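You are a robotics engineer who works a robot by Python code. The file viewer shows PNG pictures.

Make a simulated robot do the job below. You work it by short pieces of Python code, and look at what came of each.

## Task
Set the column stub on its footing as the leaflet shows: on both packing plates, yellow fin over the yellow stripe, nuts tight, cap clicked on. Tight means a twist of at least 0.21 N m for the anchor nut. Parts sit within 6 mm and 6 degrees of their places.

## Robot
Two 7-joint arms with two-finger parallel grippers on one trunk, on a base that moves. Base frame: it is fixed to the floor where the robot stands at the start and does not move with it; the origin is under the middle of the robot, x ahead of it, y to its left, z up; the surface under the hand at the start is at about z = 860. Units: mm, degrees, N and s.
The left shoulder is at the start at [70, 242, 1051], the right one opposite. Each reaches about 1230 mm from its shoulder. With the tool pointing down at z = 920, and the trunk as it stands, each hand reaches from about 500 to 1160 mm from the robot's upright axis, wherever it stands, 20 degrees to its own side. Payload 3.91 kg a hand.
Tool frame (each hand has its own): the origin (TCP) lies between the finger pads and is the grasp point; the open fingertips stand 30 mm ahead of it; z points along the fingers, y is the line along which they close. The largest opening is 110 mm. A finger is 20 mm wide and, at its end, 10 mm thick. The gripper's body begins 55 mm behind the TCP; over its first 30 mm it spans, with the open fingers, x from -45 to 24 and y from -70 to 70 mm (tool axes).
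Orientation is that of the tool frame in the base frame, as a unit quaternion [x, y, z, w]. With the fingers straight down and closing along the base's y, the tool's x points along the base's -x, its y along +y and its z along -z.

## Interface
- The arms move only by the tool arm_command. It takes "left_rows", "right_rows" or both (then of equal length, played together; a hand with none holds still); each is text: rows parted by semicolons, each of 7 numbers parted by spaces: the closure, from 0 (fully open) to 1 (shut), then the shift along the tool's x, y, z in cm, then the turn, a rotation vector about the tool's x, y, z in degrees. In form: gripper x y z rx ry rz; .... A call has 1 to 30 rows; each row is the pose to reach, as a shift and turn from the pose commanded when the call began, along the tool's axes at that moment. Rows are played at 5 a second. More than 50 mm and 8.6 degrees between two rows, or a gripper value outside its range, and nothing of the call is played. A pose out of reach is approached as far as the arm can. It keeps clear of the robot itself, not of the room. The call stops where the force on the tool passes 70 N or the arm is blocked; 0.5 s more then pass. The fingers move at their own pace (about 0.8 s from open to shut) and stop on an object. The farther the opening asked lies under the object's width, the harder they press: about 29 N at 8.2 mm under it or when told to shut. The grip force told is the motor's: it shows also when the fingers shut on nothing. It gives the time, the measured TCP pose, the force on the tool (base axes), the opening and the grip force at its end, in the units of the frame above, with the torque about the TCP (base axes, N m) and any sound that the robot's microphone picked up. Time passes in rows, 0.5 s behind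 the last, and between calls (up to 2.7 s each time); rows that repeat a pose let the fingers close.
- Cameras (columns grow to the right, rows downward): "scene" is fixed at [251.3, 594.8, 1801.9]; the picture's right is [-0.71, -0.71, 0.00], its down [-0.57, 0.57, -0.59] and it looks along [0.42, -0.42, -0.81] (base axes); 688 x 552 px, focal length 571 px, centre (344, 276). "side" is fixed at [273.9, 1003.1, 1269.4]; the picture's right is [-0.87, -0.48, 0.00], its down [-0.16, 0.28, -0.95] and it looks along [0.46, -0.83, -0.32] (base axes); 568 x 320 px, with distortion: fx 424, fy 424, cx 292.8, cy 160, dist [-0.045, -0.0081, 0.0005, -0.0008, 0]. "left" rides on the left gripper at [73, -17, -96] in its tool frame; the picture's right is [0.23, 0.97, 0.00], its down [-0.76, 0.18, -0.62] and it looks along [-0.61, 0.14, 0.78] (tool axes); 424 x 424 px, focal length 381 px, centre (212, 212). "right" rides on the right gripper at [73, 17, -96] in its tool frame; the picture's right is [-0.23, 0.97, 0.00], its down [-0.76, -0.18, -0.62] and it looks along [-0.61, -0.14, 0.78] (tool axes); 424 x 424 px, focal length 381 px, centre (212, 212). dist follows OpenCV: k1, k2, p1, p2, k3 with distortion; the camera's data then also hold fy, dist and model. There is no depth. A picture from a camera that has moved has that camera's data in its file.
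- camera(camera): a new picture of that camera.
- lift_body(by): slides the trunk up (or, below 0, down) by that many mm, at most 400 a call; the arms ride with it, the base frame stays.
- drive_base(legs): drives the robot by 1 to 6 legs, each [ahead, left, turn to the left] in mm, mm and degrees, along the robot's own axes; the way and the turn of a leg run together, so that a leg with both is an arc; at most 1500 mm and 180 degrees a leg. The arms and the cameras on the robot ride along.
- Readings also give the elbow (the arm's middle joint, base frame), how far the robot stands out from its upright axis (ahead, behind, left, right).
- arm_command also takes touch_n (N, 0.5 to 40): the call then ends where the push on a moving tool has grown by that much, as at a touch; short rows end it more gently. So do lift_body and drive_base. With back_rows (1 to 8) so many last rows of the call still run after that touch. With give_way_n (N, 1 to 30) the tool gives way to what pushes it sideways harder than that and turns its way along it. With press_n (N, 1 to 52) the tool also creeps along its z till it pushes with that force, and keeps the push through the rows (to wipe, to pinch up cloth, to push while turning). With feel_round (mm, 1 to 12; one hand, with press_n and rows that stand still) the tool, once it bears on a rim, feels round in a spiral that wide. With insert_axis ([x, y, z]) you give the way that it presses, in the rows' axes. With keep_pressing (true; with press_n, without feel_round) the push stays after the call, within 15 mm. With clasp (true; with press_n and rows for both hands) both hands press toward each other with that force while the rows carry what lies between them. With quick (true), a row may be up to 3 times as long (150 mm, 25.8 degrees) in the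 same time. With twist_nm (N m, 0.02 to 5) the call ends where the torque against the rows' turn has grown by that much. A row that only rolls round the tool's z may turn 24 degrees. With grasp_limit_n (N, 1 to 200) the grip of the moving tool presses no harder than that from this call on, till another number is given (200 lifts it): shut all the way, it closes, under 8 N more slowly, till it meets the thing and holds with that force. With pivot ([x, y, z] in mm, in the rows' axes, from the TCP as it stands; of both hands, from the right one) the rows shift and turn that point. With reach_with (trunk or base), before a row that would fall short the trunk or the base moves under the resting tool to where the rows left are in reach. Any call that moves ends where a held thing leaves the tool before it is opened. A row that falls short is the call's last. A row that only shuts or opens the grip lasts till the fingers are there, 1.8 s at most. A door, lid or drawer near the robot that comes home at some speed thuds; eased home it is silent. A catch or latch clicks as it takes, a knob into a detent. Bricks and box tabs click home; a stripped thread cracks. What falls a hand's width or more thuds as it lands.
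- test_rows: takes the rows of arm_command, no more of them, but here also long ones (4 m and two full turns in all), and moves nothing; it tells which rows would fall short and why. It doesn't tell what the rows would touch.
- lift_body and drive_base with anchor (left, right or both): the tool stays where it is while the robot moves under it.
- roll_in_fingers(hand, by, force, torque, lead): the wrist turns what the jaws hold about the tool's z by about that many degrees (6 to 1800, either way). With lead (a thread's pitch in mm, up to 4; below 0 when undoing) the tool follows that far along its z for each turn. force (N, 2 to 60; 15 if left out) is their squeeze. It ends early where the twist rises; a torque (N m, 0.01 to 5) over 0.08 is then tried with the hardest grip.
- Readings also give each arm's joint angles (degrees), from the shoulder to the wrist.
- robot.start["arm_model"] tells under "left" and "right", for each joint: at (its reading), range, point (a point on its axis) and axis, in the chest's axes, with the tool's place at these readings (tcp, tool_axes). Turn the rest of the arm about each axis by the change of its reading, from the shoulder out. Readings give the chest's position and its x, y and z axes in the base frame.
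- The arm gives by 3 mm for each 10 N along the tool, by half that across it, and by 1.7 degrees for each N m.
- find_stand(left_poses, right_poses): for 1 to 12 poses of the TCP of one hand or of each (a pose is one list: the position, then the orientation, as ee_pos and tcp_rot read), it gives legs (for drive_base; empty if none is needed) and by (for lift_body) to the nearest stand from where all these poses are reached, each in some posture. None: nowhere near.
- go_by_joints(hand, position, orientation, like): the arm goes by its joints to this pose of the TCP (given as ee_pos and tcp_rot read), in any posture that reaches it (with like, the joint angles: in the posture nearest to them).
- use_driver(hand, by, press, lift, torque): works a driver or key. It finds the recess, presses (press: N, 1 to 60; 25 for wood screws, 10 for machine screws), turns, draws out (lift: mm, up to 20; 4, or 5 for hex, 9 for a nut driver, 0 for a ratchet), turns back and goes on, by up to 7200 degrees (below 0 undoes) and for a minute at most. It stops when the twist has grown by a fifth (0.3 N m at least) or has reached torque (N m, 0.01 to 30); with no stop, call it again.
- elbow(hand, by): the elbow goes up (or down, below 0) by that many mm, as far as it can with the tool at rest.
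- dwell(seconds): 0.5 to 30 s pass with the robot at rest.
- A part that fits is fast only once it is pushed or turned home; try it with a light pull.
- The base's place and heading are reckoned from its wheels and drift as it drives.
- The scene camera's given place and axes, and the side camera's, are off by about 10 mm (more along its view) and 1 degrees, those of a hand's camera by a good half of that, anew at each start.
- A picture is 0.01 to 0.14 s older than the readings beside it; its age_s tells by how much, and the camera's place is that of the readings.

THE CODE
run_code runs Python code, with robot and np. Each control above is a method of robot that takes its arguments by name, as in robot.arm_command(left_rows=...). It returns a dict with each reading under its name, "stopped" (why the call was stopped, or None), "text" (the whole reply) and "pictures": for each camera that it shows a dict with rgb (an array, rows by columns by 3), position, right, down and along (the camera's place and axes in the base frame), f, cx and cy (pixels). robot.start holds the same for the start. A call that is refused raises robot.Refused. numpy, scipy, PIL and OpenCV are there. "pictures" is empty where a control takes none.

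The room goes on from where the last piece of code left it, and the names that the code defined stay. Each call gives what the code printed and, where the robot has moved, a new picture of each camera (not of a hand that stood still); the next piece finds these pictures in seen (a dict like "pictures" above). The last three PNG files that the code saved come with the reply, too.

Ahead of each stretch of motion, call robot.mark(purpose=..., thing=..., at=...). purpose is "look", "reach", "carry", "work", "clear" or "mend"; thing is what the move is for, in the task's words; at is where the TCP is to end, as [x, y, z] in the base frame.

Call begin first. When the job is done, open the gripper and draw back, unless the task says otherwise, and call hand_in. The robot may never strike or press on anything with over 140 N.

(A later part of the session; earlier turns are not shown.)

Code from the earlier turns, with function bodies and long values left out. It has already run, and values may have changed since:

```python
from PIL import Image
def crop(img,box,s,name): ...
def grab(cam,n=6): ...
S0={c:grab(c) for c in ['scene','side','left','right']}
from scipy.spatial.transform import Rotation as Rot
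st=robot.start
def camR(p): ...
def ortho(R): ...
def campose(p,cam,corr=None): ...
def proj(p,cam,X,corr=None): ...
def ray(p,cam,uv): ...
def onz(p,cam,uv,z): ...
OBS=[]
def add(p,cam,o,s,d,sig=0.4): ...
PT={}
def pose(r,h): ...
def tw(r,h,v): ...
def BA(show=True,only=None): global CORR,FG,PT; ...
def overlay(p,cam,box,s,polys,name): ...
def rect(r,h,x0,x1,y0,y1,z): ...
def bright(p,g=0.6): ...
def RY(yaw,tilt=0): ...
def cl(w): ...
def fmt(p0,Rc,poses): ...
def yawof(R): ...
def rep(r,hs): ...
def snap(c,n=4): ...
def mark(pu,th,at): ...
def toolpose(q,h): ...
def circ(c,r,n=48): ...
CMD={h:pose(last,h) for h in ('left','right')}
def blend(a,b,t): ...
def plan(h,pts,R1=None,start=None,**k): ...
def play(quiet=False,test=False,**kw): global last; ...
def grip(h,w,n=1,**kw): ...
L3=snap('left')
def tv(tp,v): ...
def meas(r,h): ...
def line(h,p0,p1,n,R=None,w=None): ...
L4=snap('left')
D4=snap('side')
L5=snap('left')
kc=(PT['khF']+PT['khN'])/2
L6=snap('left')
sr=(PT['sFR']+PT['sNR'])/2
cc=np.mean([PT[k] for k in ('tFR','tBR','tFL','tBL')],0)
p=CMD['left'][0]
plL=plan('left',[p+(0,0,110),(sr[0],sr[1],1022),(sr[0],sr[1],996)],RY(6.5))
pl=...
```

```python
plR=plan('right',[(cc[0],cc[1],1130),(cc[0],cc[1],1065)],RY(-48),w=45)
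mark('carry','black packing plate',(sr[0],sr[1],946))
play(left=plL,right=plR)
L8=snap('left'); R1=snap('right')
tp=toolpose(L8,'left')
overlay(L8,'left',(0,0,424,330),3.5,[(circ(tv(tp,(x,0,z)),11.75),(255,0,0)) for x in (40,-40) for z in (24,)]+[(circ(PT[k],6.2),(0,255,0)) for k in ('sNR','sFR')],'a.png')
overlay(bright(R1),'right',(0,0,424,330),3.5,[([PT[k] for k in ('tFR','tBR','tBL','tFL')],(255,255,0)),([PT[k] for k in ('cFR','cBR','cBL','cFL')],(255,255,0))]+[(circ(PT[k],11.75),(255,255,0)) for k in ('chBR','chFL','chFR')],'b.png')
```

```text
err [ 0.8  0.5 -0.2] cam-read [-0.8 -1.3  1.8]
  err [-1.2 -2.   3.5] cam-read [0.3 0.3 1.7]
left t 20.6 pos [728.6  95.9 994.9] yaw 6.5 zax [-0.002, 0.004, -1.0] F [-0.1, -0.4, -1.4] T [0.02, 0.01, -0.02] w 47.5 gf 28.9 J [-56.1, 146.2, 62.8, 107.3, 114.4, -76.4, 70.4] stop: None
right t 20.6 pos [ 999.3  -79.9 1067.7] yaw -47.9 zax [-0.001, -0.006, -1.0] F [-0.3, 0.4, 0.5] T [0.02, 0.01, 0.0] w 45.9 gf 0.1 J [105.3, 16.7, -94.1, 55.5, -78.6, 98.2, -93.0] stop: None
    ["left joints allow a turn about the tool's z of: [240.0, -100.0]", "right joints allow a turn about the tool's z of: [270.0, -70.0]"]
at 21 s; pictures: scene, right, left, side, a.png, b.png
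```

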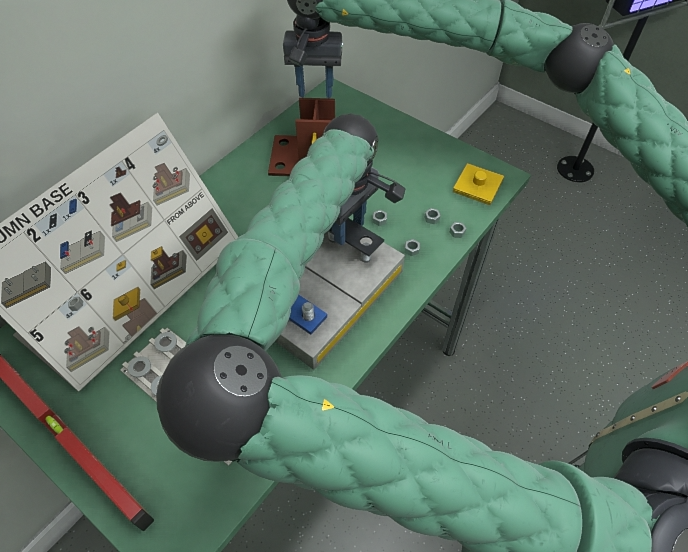

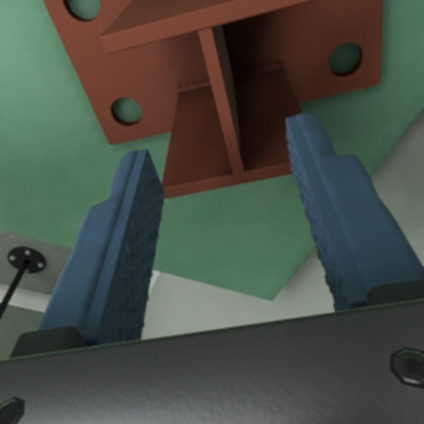

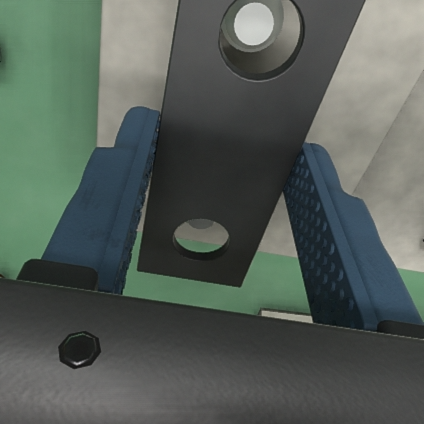

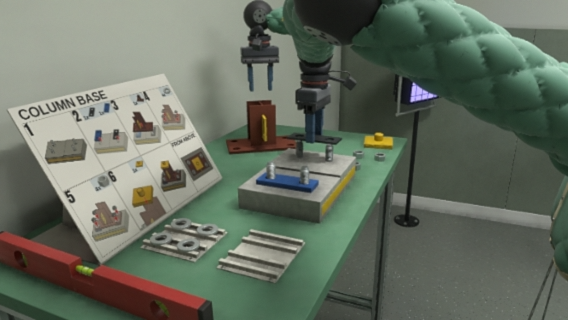

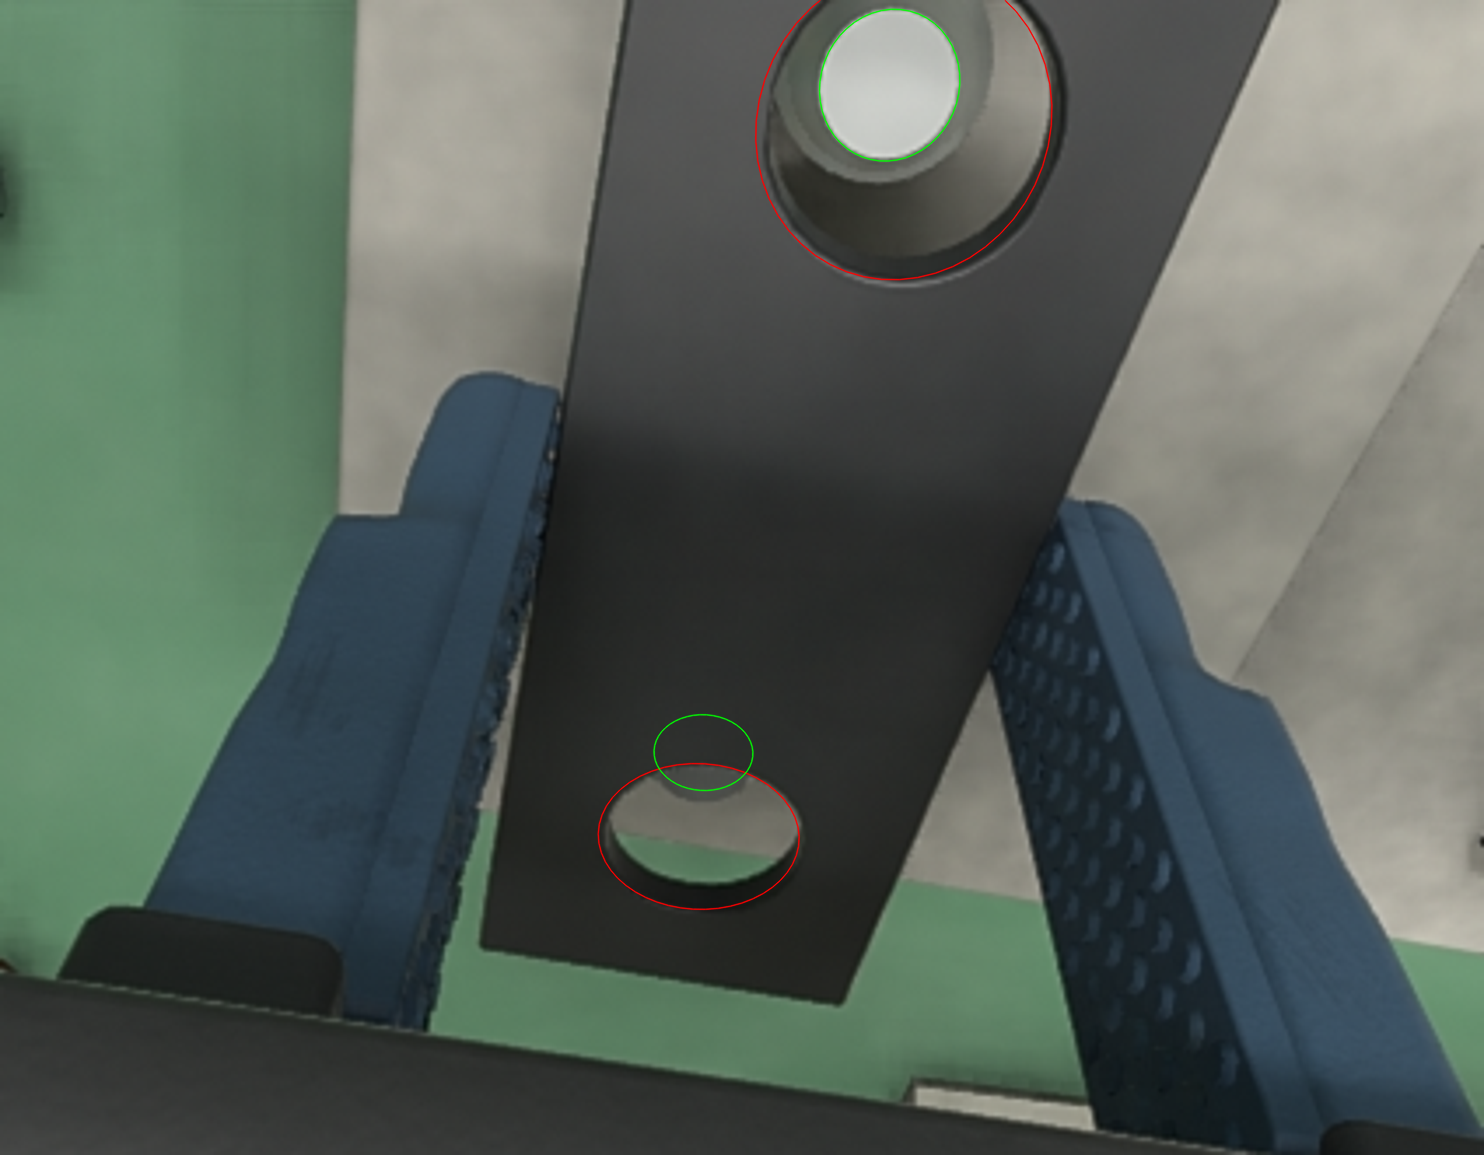

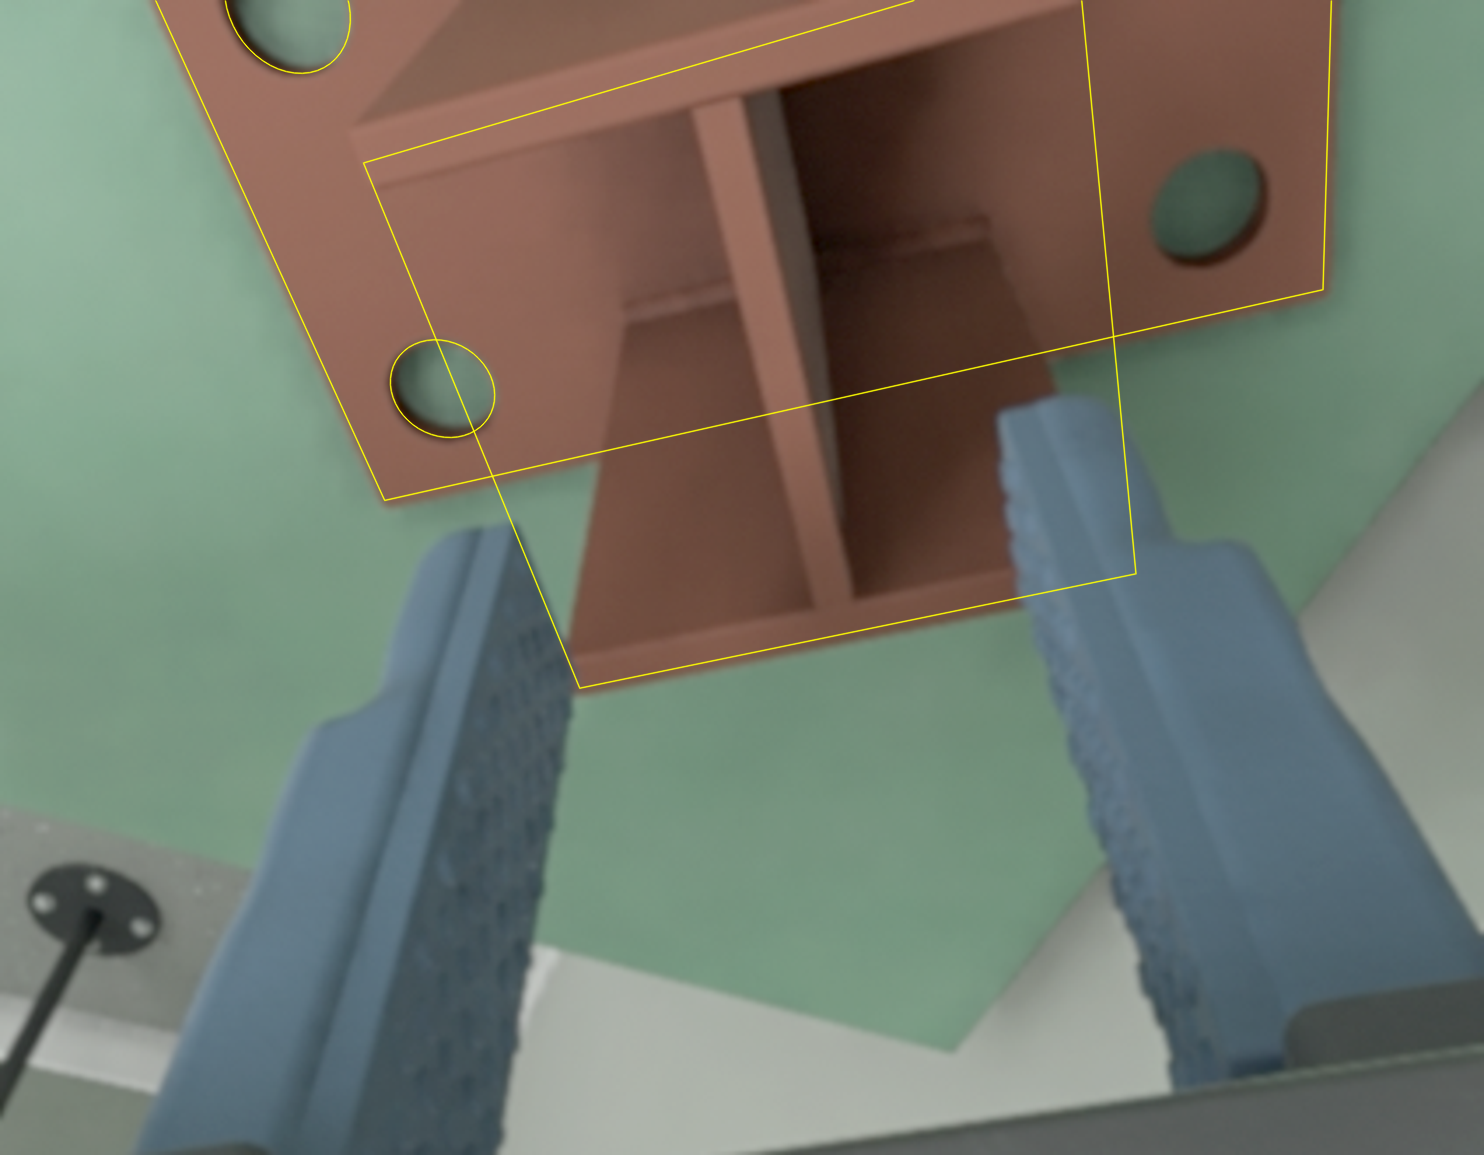

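```python
hN=onz(L8,'left',np.array((915,130))/3.5,tp[0][2]-24); hF=onz(L8,'left',np.array((704,839))/3.5,tp[0][2]-24)
d=((PT['sNR']-hN)+(PT['sFR']-hF))/2; d[2]=0; print(d,PT['sNR']-hN)
p=CMD['left'][0]+d; R=CMD['left'][1]
r=play(left=[(1,p+(0,0,-3),R)]+line('left',p+(0,0,-3),p+(0,0,-54),7,R),touch_n=5)
CMD['left']=(np.array([p[0],p[1],CMD['left'][0][2]]),R)
if r['left_ee_pos'][2]<950:
    mark('clear','black packing plate',CMD['left'][0]+(0,0,70))
    grip('left',64)
L9=snap('left')
overlay(L9,'left',(100,0,424,330),3.5,[(circ(PT[k],6.2),(0,255,0)) for k in ('sNR','sFR')],'a.png')
```

```text
[ 0.2 -0.6  0. ] [  0.7  -0.6 -15. ]
  err [-0.2  0.3  4.4] cam-read [0.3 1.  0.9]
left t 23.5 pos [727.4  94.1 945.9] yaw 6.5 zax [-0.002, 0.004, -1.0] F [0.1, 1.0, -2.0] T [-0.01, -0.04, 0.0] w 47.5 gf 29.1 J [-59.4, 146.3, 61.8, 108.4, 111.0, -73.6, 71.9] stop: stopped in row 8 (left hand): the force on the tool changed by as much as was asked; the commanded pose now lies on the row's line, as far along as the tool got
    ["left joints allow a turn about the tool's z of: [240.0, -100.0]", "stopped in row 8 (left hand): the force on the tool changed by as much as was asked; the commanded pose now lies on the row's line, as far along as the tool got"]
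  err [-0.8  0.1  0. ] cam-read [0.2 1.1 0.9]
left t 24.3 pos [726.9  93.9 945.9] yaw 6.5 zax [-0.004, 0.002, -1.0] F [0.2, 0.1, 0.3] T [-0.03, 0.01, -0.01] w 63.7 gf 0.1 J [-59.4, 146.2, 61.8, 108.4, 111.0, -73.6, 71.9] stop: None
    ["left joints allow a turn about the tool's z of: [240.0, -100.0]"]
at 24 s; pictures: scene, left, side, a.png
```

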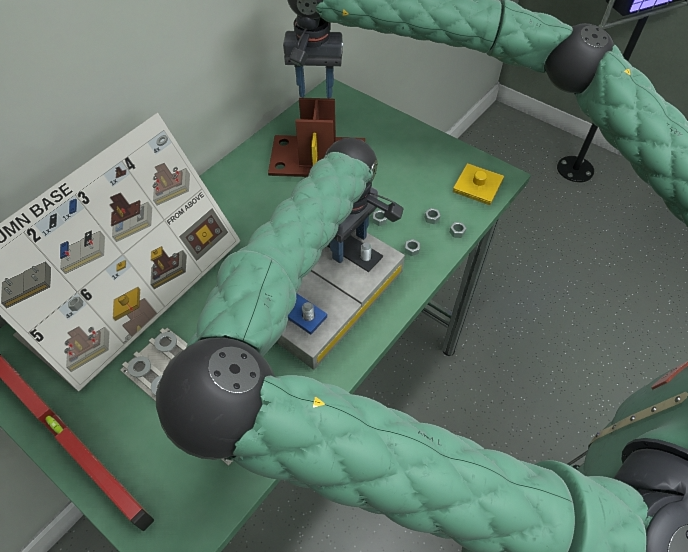

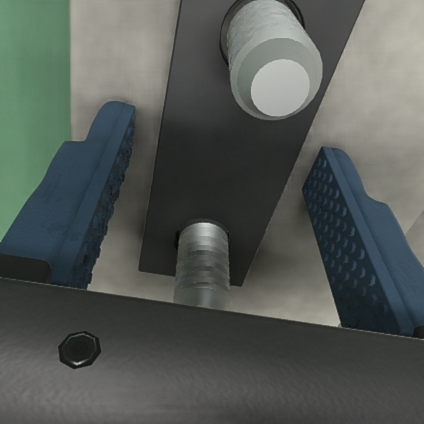

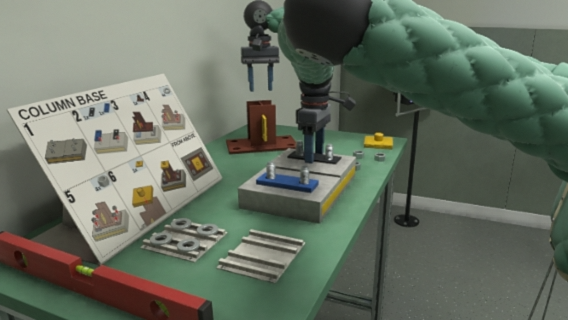

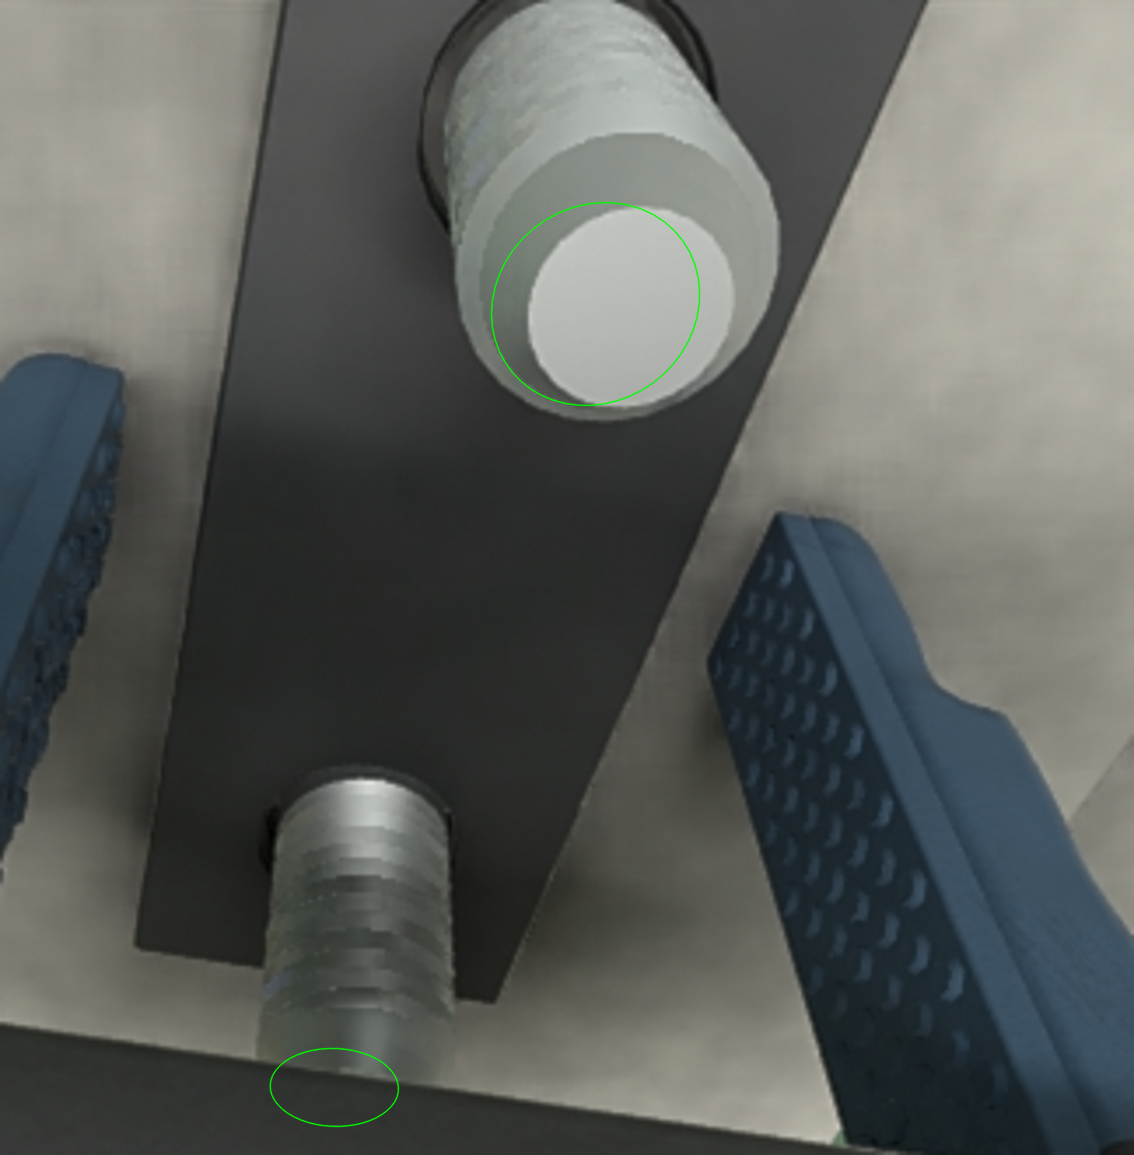

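```python
C9=snap('scene'); D9=snap('side')
def box_polys(c,A,half,col):
    out=[]
    for s in (-1,1):
        out.append(([c+A@(np.array([a,b,s])*half) for a,b in((-1,-1),(1,-1),(1,1),(-1,1))],col))
        out.append(([c+A@(np.array([s,a,b])*half) for a,b in((-1,-1),(1,-1),(1,1),(-1,1))],col))
    return out
A=ortho(camR(L9)); c=L9['position']-A[:,2]*8
pol=box_polys(c,A,np.array([13,13,13]),(255,0,0))
overlay(bright(C9),'scene',(340,140,420,230),12,pol,'a.png')
overlay(bright(D9),'side',(285,70,375,170),11,pol,'b.png')
A=ortho(camR(S0['right'])); c=S0['right']['position']-A[:,2]*8
overlay(bright(S0['scene']),'scene',(360,10,460,90),12,box_polys(c,A,np.array([13,13,13]),(255,0,0)),'c.png')
Cc,d=ray(S0['scene'],'scene',np.array((290,275))/8+(340,0)); p,R=pose(st,'right'); Ct=R.inv().apply(Cc-p); dt=R.inv().apply(d)
for x in (-40,-45): print(Ct+dt*(x-Ct[0])/dt[0])
```

```text
[-40.   19.2 -98.1]
[-45.   13.5 -93.4]
at 24 s; pictures: a.png, b.png, c.png
```

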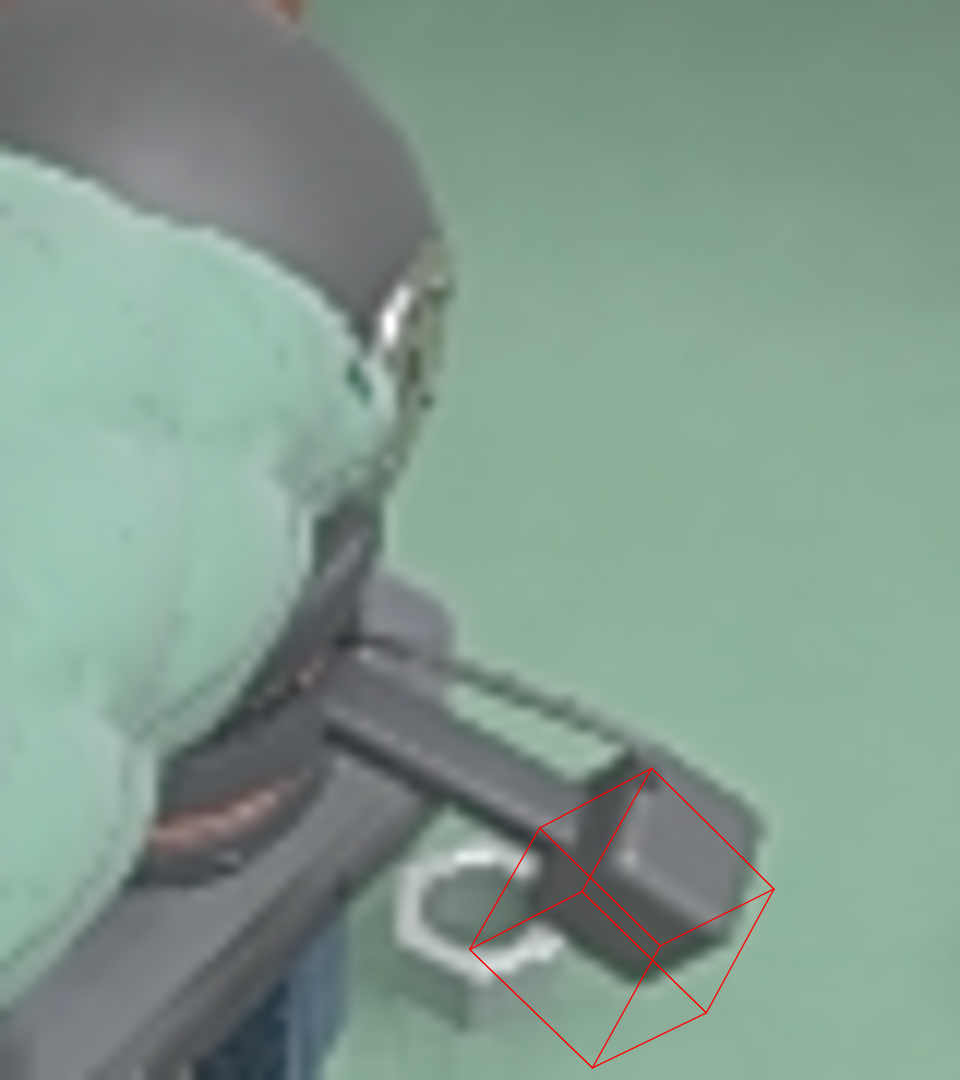

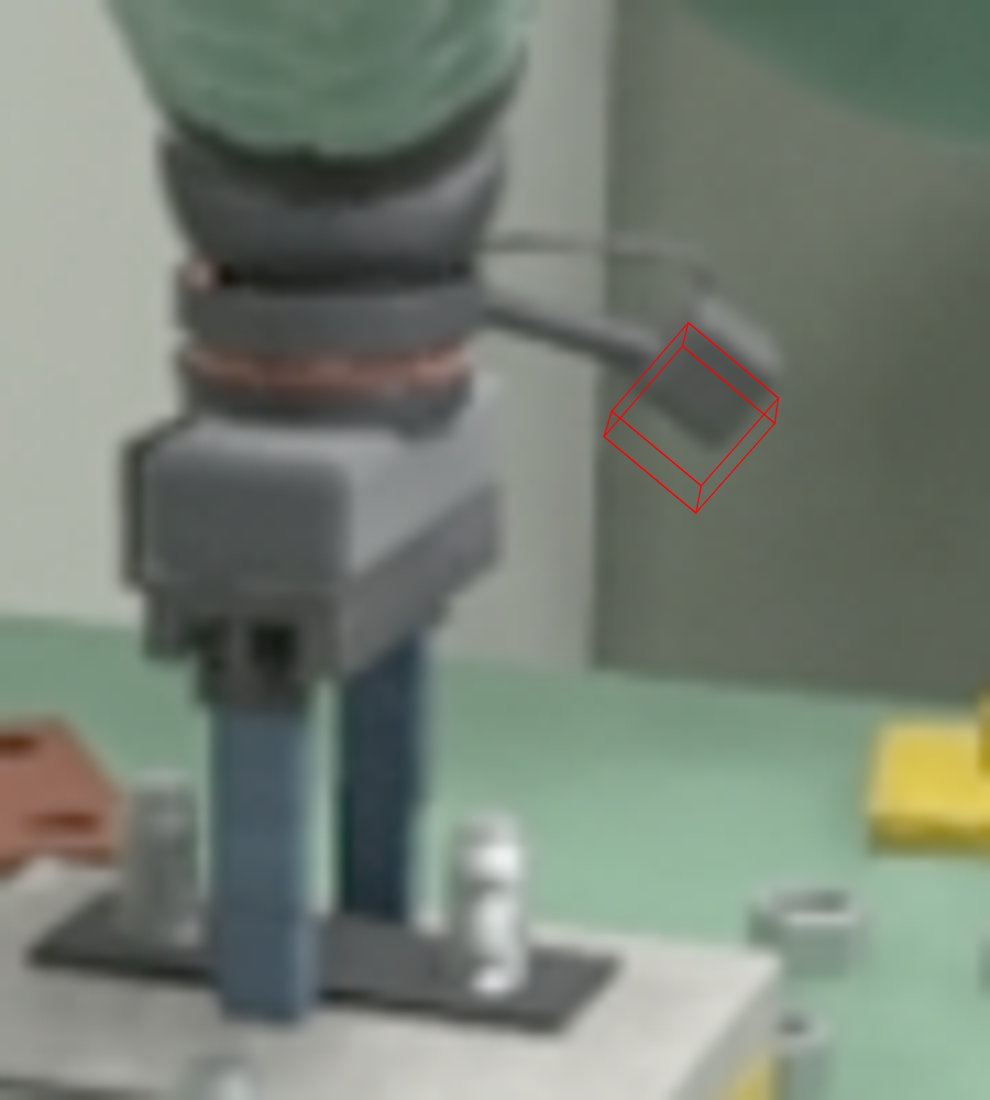

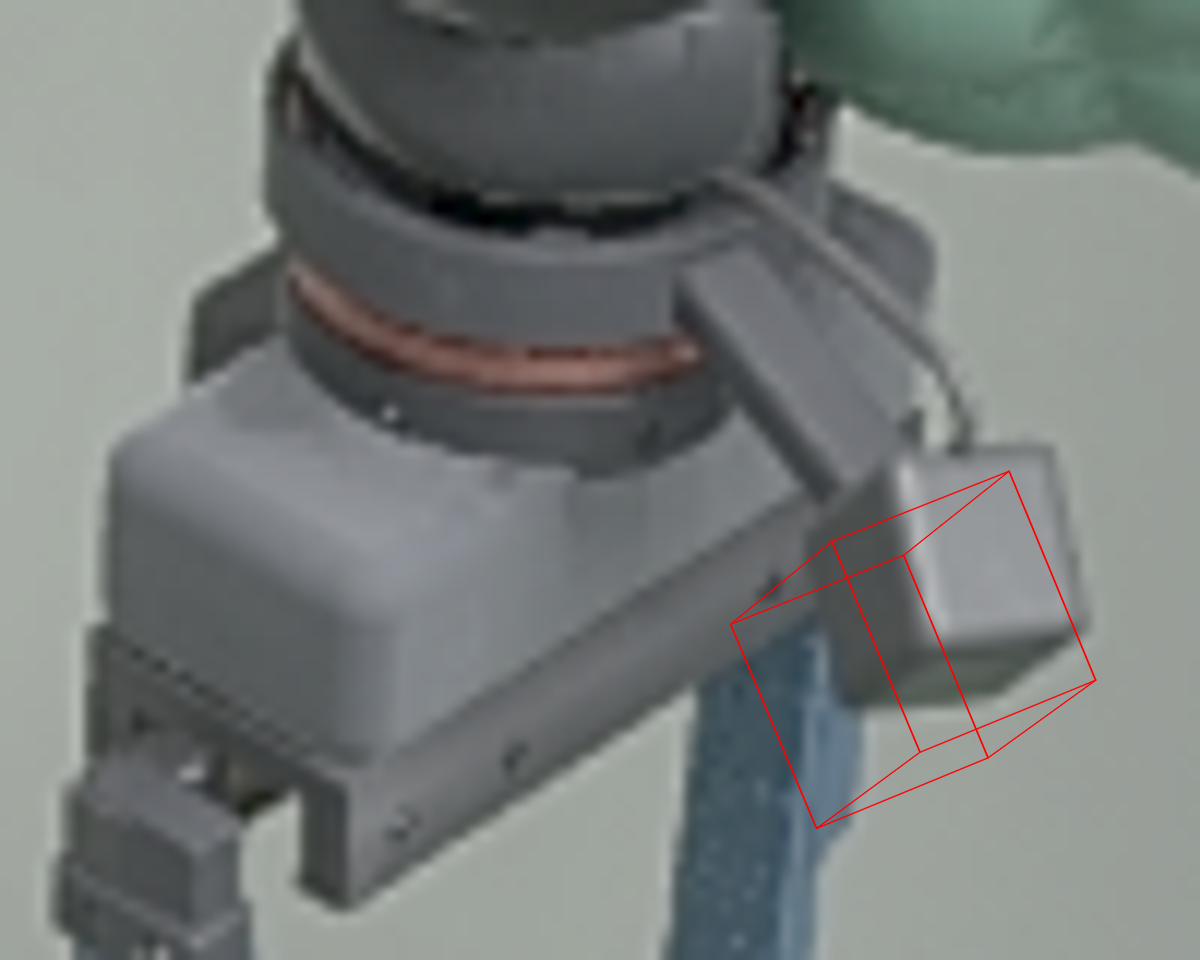

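```python
OBS=[o for o in OBS if not(o[0] in('tFR','tFL') and o[2]!='right')]
add(R1,'right',(0,0),3.5,dict(chBR=(443,390),chBL=(1209,209),cBR=(385,504),cBL=(1329,295),tBR=(577,696),tFR=(351,130)),0.8)
OBS=[o for o in OBS if not(o[0]=='tFR' and o[1] is S0['right'])]
add(S0['right'],'right',(0,0),3.5,dict(tFR=(766,866)))
add(S0['scene'],'scene',(255,80),5,dict(tFR=(390,212),tFL=(205,208)))
add(L3,'left',(0,0),3.5,dict(sNL=(882,76)),1.5); add(L4,'left',(100,0),3.5,dict(sNL=(652,327)),2); add(L8,'left',(0,0),3.5,dict(sNR=(889,87)),1.5); add(L9,'left',(100,0),3.5,dict(sNR=(630,311)),2)
BA(only=('c','t','s','N'))
hc=np.mean([PT[k] for k in('chBR','chBL','chFL','chFR')],0)
d=PT['chBL']-PT['chBR']+PT['chFL']-PT['chFR']; ang_stub=np.degrees(np.arctan2(d[1],d[0])); print(hc,ang_stub,np.linalg.norm(d)/2)
zt=PT['tBR'][2]; Rz=Rot.from_euler('z',ang_stub,degrees=True)
for uv in [(718,103),(835,603),(351,130),(577,696),(378,188),(693,110),(743,97)]: print(Rz.inv().apply(onz(R1,'right',np.array(uv)/3.5,zt)-hc))
d=PT['sFL']-PT['sFR']+PT['sNL']-PT['sNR']; print(np.degrees(np.arctan2(d[1],d[0]))-90,np.linalg.norm(d)/2)
```

```text
scene [6.73, 1.52, 1.67, -1.13, 0.03, 0.3]
side [-2.65, -3.89, -1.4, -0.74, -0.48, 0.22]
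left [-2.35, 0.2, 8.5, -1.03, -0.5, -0.17]
right [-3.86, -2.16, 9.99, 0.03, -0.14, 0.48]
[ 9.5  1.1 29.7] [[ 0.5  0.3  0.6  0.2 -0.  -0.1 -0.1 -0.  -0.1 -0.4 -0.6 -0.2  0.4  0.3 -1.7 -0.6]
 [ 1.1  0.2  0.5 -0.1  0.1 -0.3 -0.1  0.3 -0.3 -0.2  0.2  0.1  0.3  0.3 -1.2 -0.7]]
sFL [747.5 268.5 958.2] [0.0, 0.1]
sNL [669.  259.2 958.2] [0.3, 0.3, 1.4, 0.5]
sFR [766.9  99.1 958.1] [0.5, 0.5, 0.2]
sNR [687.7  90.9 958.2] [0.2, 0.4, 2.6, 6.1]
cBL [1125.   -51.8  869.6] [0.5, 0.2, 0.3]
cFL [1038.6   43.   869.6] [0.3, 0.1, 0.1]
cBR [ 961.8 -197.3  869.7] [0.1, 0.1, 0.2, 0.6]
cap1 [ 732.  -297.5  874.7] [0.2, 0.1]
cap2 [ 647.4 -322.3  874.8] [0.4, 0.1]
tBR [ 996.9 -132.6 1000.3] [0.3, 0.2, 0.3, 1.1]
N4 [ 625.5 -126.9  876.8] [0.2, 0.1]
N3 [ 688.9 -119.8  876.8] [0.2, 0.1]
cFR [ 876.6 -102.6  869.7] [0.2, 0.1]
chBL [1090.   -50.   870.2] [0.1, 0.1]
chBR [ 964.  -163.8  869.7] [0.1, 0.0, 0.1]
chFL [1036.6    9.   869.7] [0.5, 0.2]
chFR [ 910.6 -104.4  869.7] [0.3, 0.1]
tBL [1055.7  -78.3 1000.3] [0.5, 0.2]
cap4 [ 706.4 -212.6  874.7] [0.3, 0.1]
N1 [765.5 -37.3 876.8] [0.1, 0.1]
tFL [1003.1  -22.6 1000.2] [0.1, 0.6]
tFR [ 943.9  -74.5 1000.2] [0.8, 1.6, 0.1]
[1000.3  -77.3  869.8] 42.0228662822583 169.67533536917236
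[ -0.2  33.3 130.5]
[ -0.2 -32.5 130.5]
[-39.8  40.1 130.5]
[-39.8 -39.4 130.5]
[-39.4  33.7 130.5]
[ -3.   33.3 130.5]
[  2.6  33.3 130.5]
6.444433411500299 169.8912508184687
at 24 s; pictures: none, as the robot has not moved
```

```python
p=CMD['left'][0]; w=PT['wNR']
plL=plan('left',[p+(0,0,85),(w[0],w[1],1015),(w[0],w[1],930)],RY(7),w=52,rad=40,gspan=(0.3,0.7))
plR=plan('right',[(hc[0],hc[1],985)],RY(-48),w=26,acc=10)
play(left=plL,right=plR,test=True)
mark('reach','column stub',(hc[0],hc[1],985))
play(left=plL,right=plR)
R2=snap('right'); L10=snap('left')
tp=toolpose(R2,'right'); print(tp[0])
def H(c,ang,z):
    pts=[(-40,40),(40,40),(40,33.5),(3,33.5),(3,-33.5),(40,-33.5),(40,-40),(-40,-40),(-40,-33.5),(-3,-33.5),(-3,33.5),(-40,33.5)]
    return Rot.from_euler('z',ang,degrees=True).apply([(a,b,0) for a,b in pts])+(c[0],c[1],z)
overlay(bright(R2),'right',(0,0,424,330),3,[(H(hc,ang_stub,1000.3),(255,255,0))],'a.png')
overlay(L10,'left',(0,0,424,330),3,[(circ(PT[k],r),(255,0,0)) for k in('wNR','wNL','wFR','wFL') for r in (20,11)],'b.png')
```

```text
15 every row is in reach
  err [0.2 0.5 1.2] cam-read [ 0.4  0.  -0.8]
  err [-0.5 -2.1  1.6] cam-read [-0.   1.7 -0.9]
left t 27.8 pos [774.5 457.5 931.6] yaw 7.0 zax [0.0, -0.002, -1.0] F [0.1, -0.5, 1.1] T [0.01, 0.01, -0.05] w 51.7 gf 0.0 J [-49.1, 123.3, 43.0, 99.6, 109.1, -75.8, 38.7] stop: None
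right t 27.8 pos [999.8 -80.2 987.1] yaw -48.0 zax [0.003, -0.003, -1.0] F [-0.1, 0.6, -0.9] T [0.01, 0.02, -0.01] w 26.0 gf 0.1 J [101.2, 18.5, -95.3, 59.3, -80.5, 93.2, -91.4] stop: None
    ["left joints allow a turn about the tool's z of: [210.0, -150.0]", "right joints allow a turn about the tool's z of: [270.0, -80.0]"]
[999.8 -78.5 986.2]
at 28 s; pictures: scene, right, left, side, a.png, b.png
```

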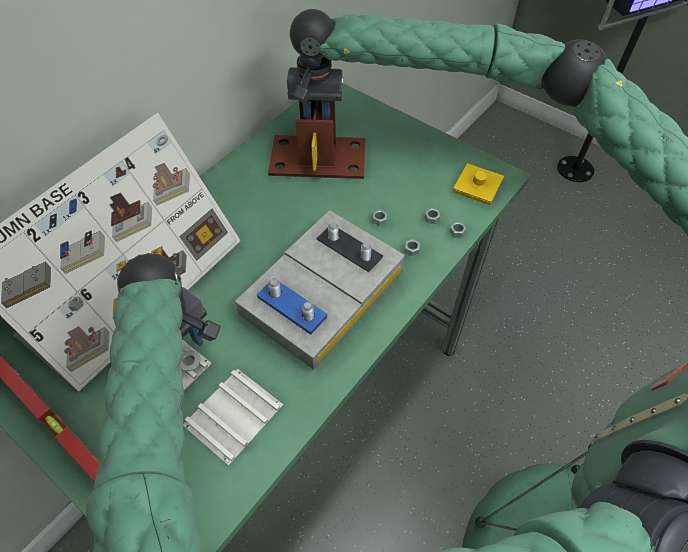

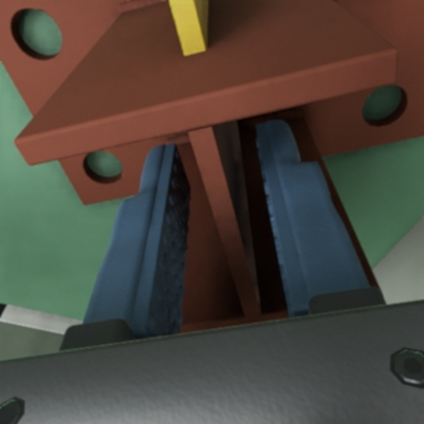

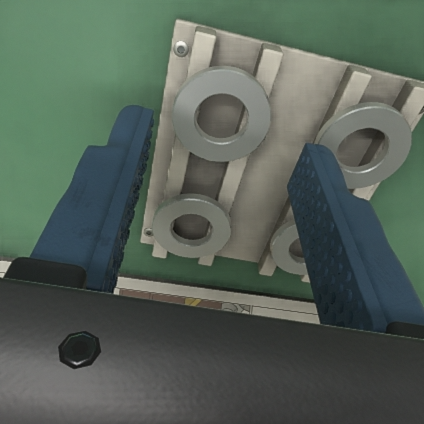

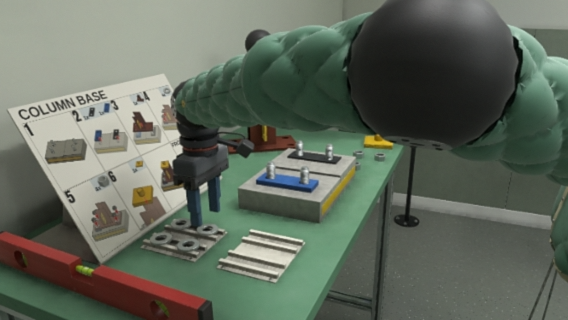

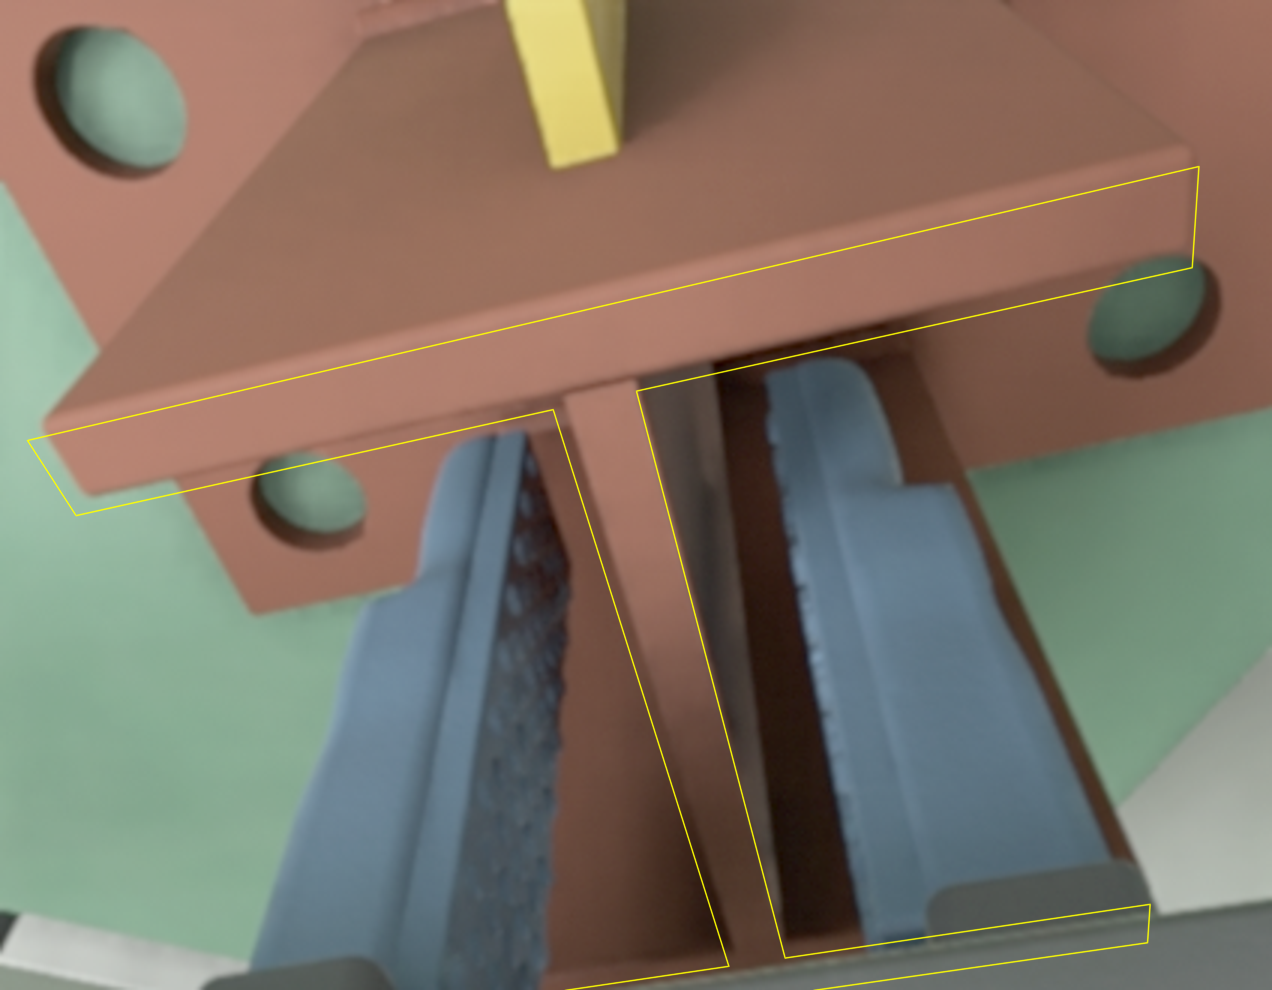

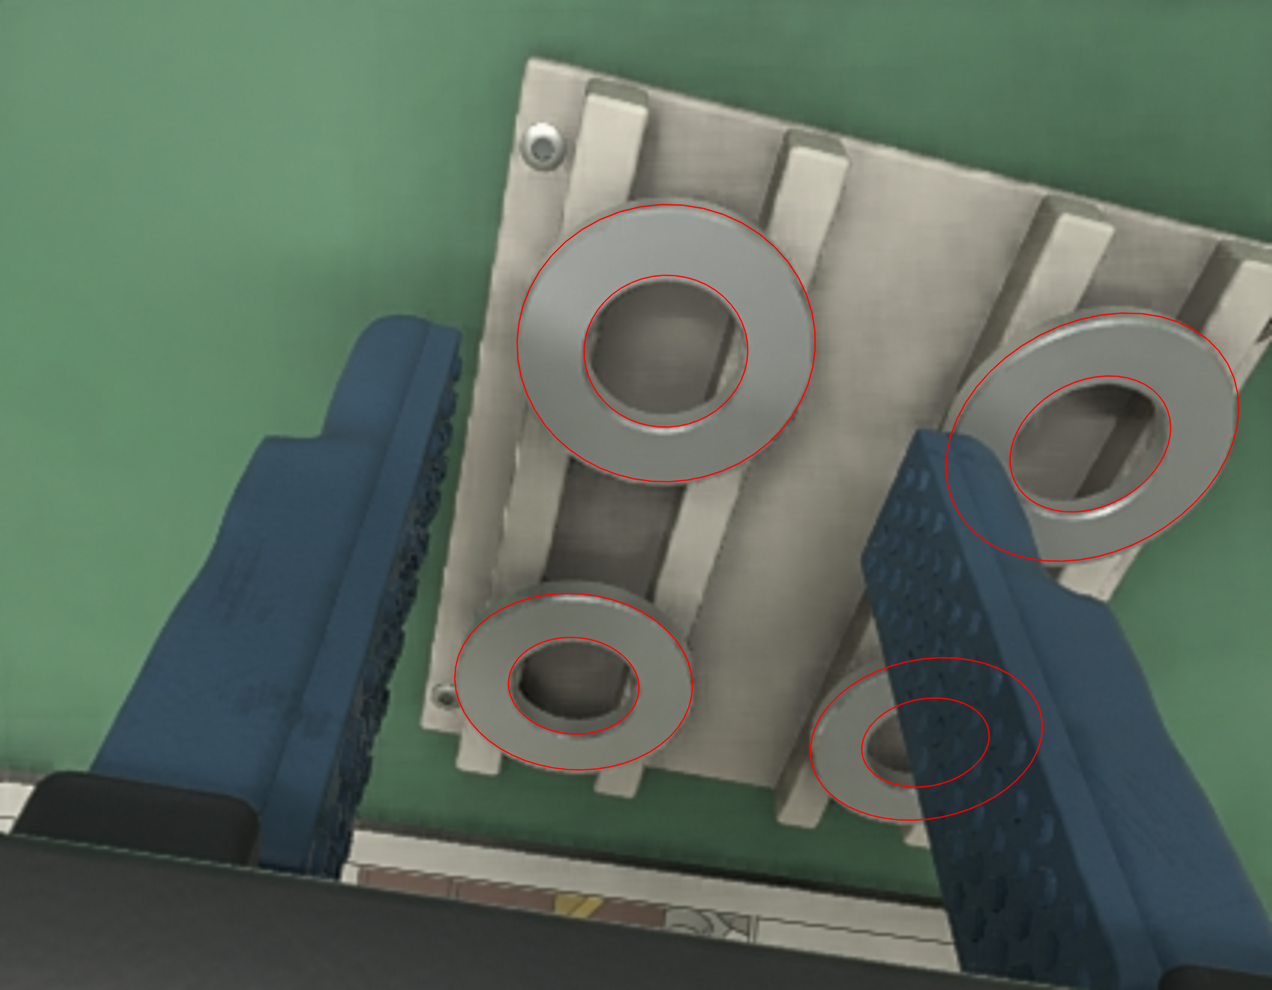

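```python
p=CMD['right'][0]+(0.4,1.6,0); R=CMD['right'][1]
play(right=[(cl(16),p,R),(1,p,R)])
R3=snap('right')
FC=np.mean([PT[k] for k in('sFL','sNL','sFR','sNR')],0); FA=6.45
mark('carry','column stub',(FC[0],FC[1],1046))
play(right=plan('right',[CMD['right'][0]+(0,0,25)],acc=7))
R4=snap('right')
Image.fromarray(np.hstack([R3['rgb'],R4['rgb']])).resize((1696,848)).save('b.png')
```

```text
err [ 0.1 -1.1  2.2] cam-read [ 2.7 -0.3  1.2]
right t 28.5 pos [999.3 -77.2 987. ] yaw -48.0 zax [0.001, -0.003, -1.0] F [2.4, -0.1, 0.1] T [0.06, 0.0, 0.02] w 4.9 gf 29.0 J [101.2, 18.3, -95.3, 59.2, -80.5, 93.3, -91.4] stop: None
    ["right joints allow a turn about the tool's z of: [270.0, -80.0]"]
  err [ 0.1 -0.2 -6.4] cam-read [ 0.1 -0.6 -0.3]
right t 29.7 pos [1000.6  -76.4 1004.7] yaw -47.9 zax [0.001, -0.003, -1.0] F [1.7, 0.3, -22.4] T [0.12, -0.18, -0.14] w 4.9 gf 29.3 J [102.1, 18.3, -94.8, 59.2, -80.2, 94.4, -91.4] stop: None
    ["right joints allow a turn about the tool's z of: [270.0, -70.0]"]
at 30 s; pictures: scene, right, side, b.png
```

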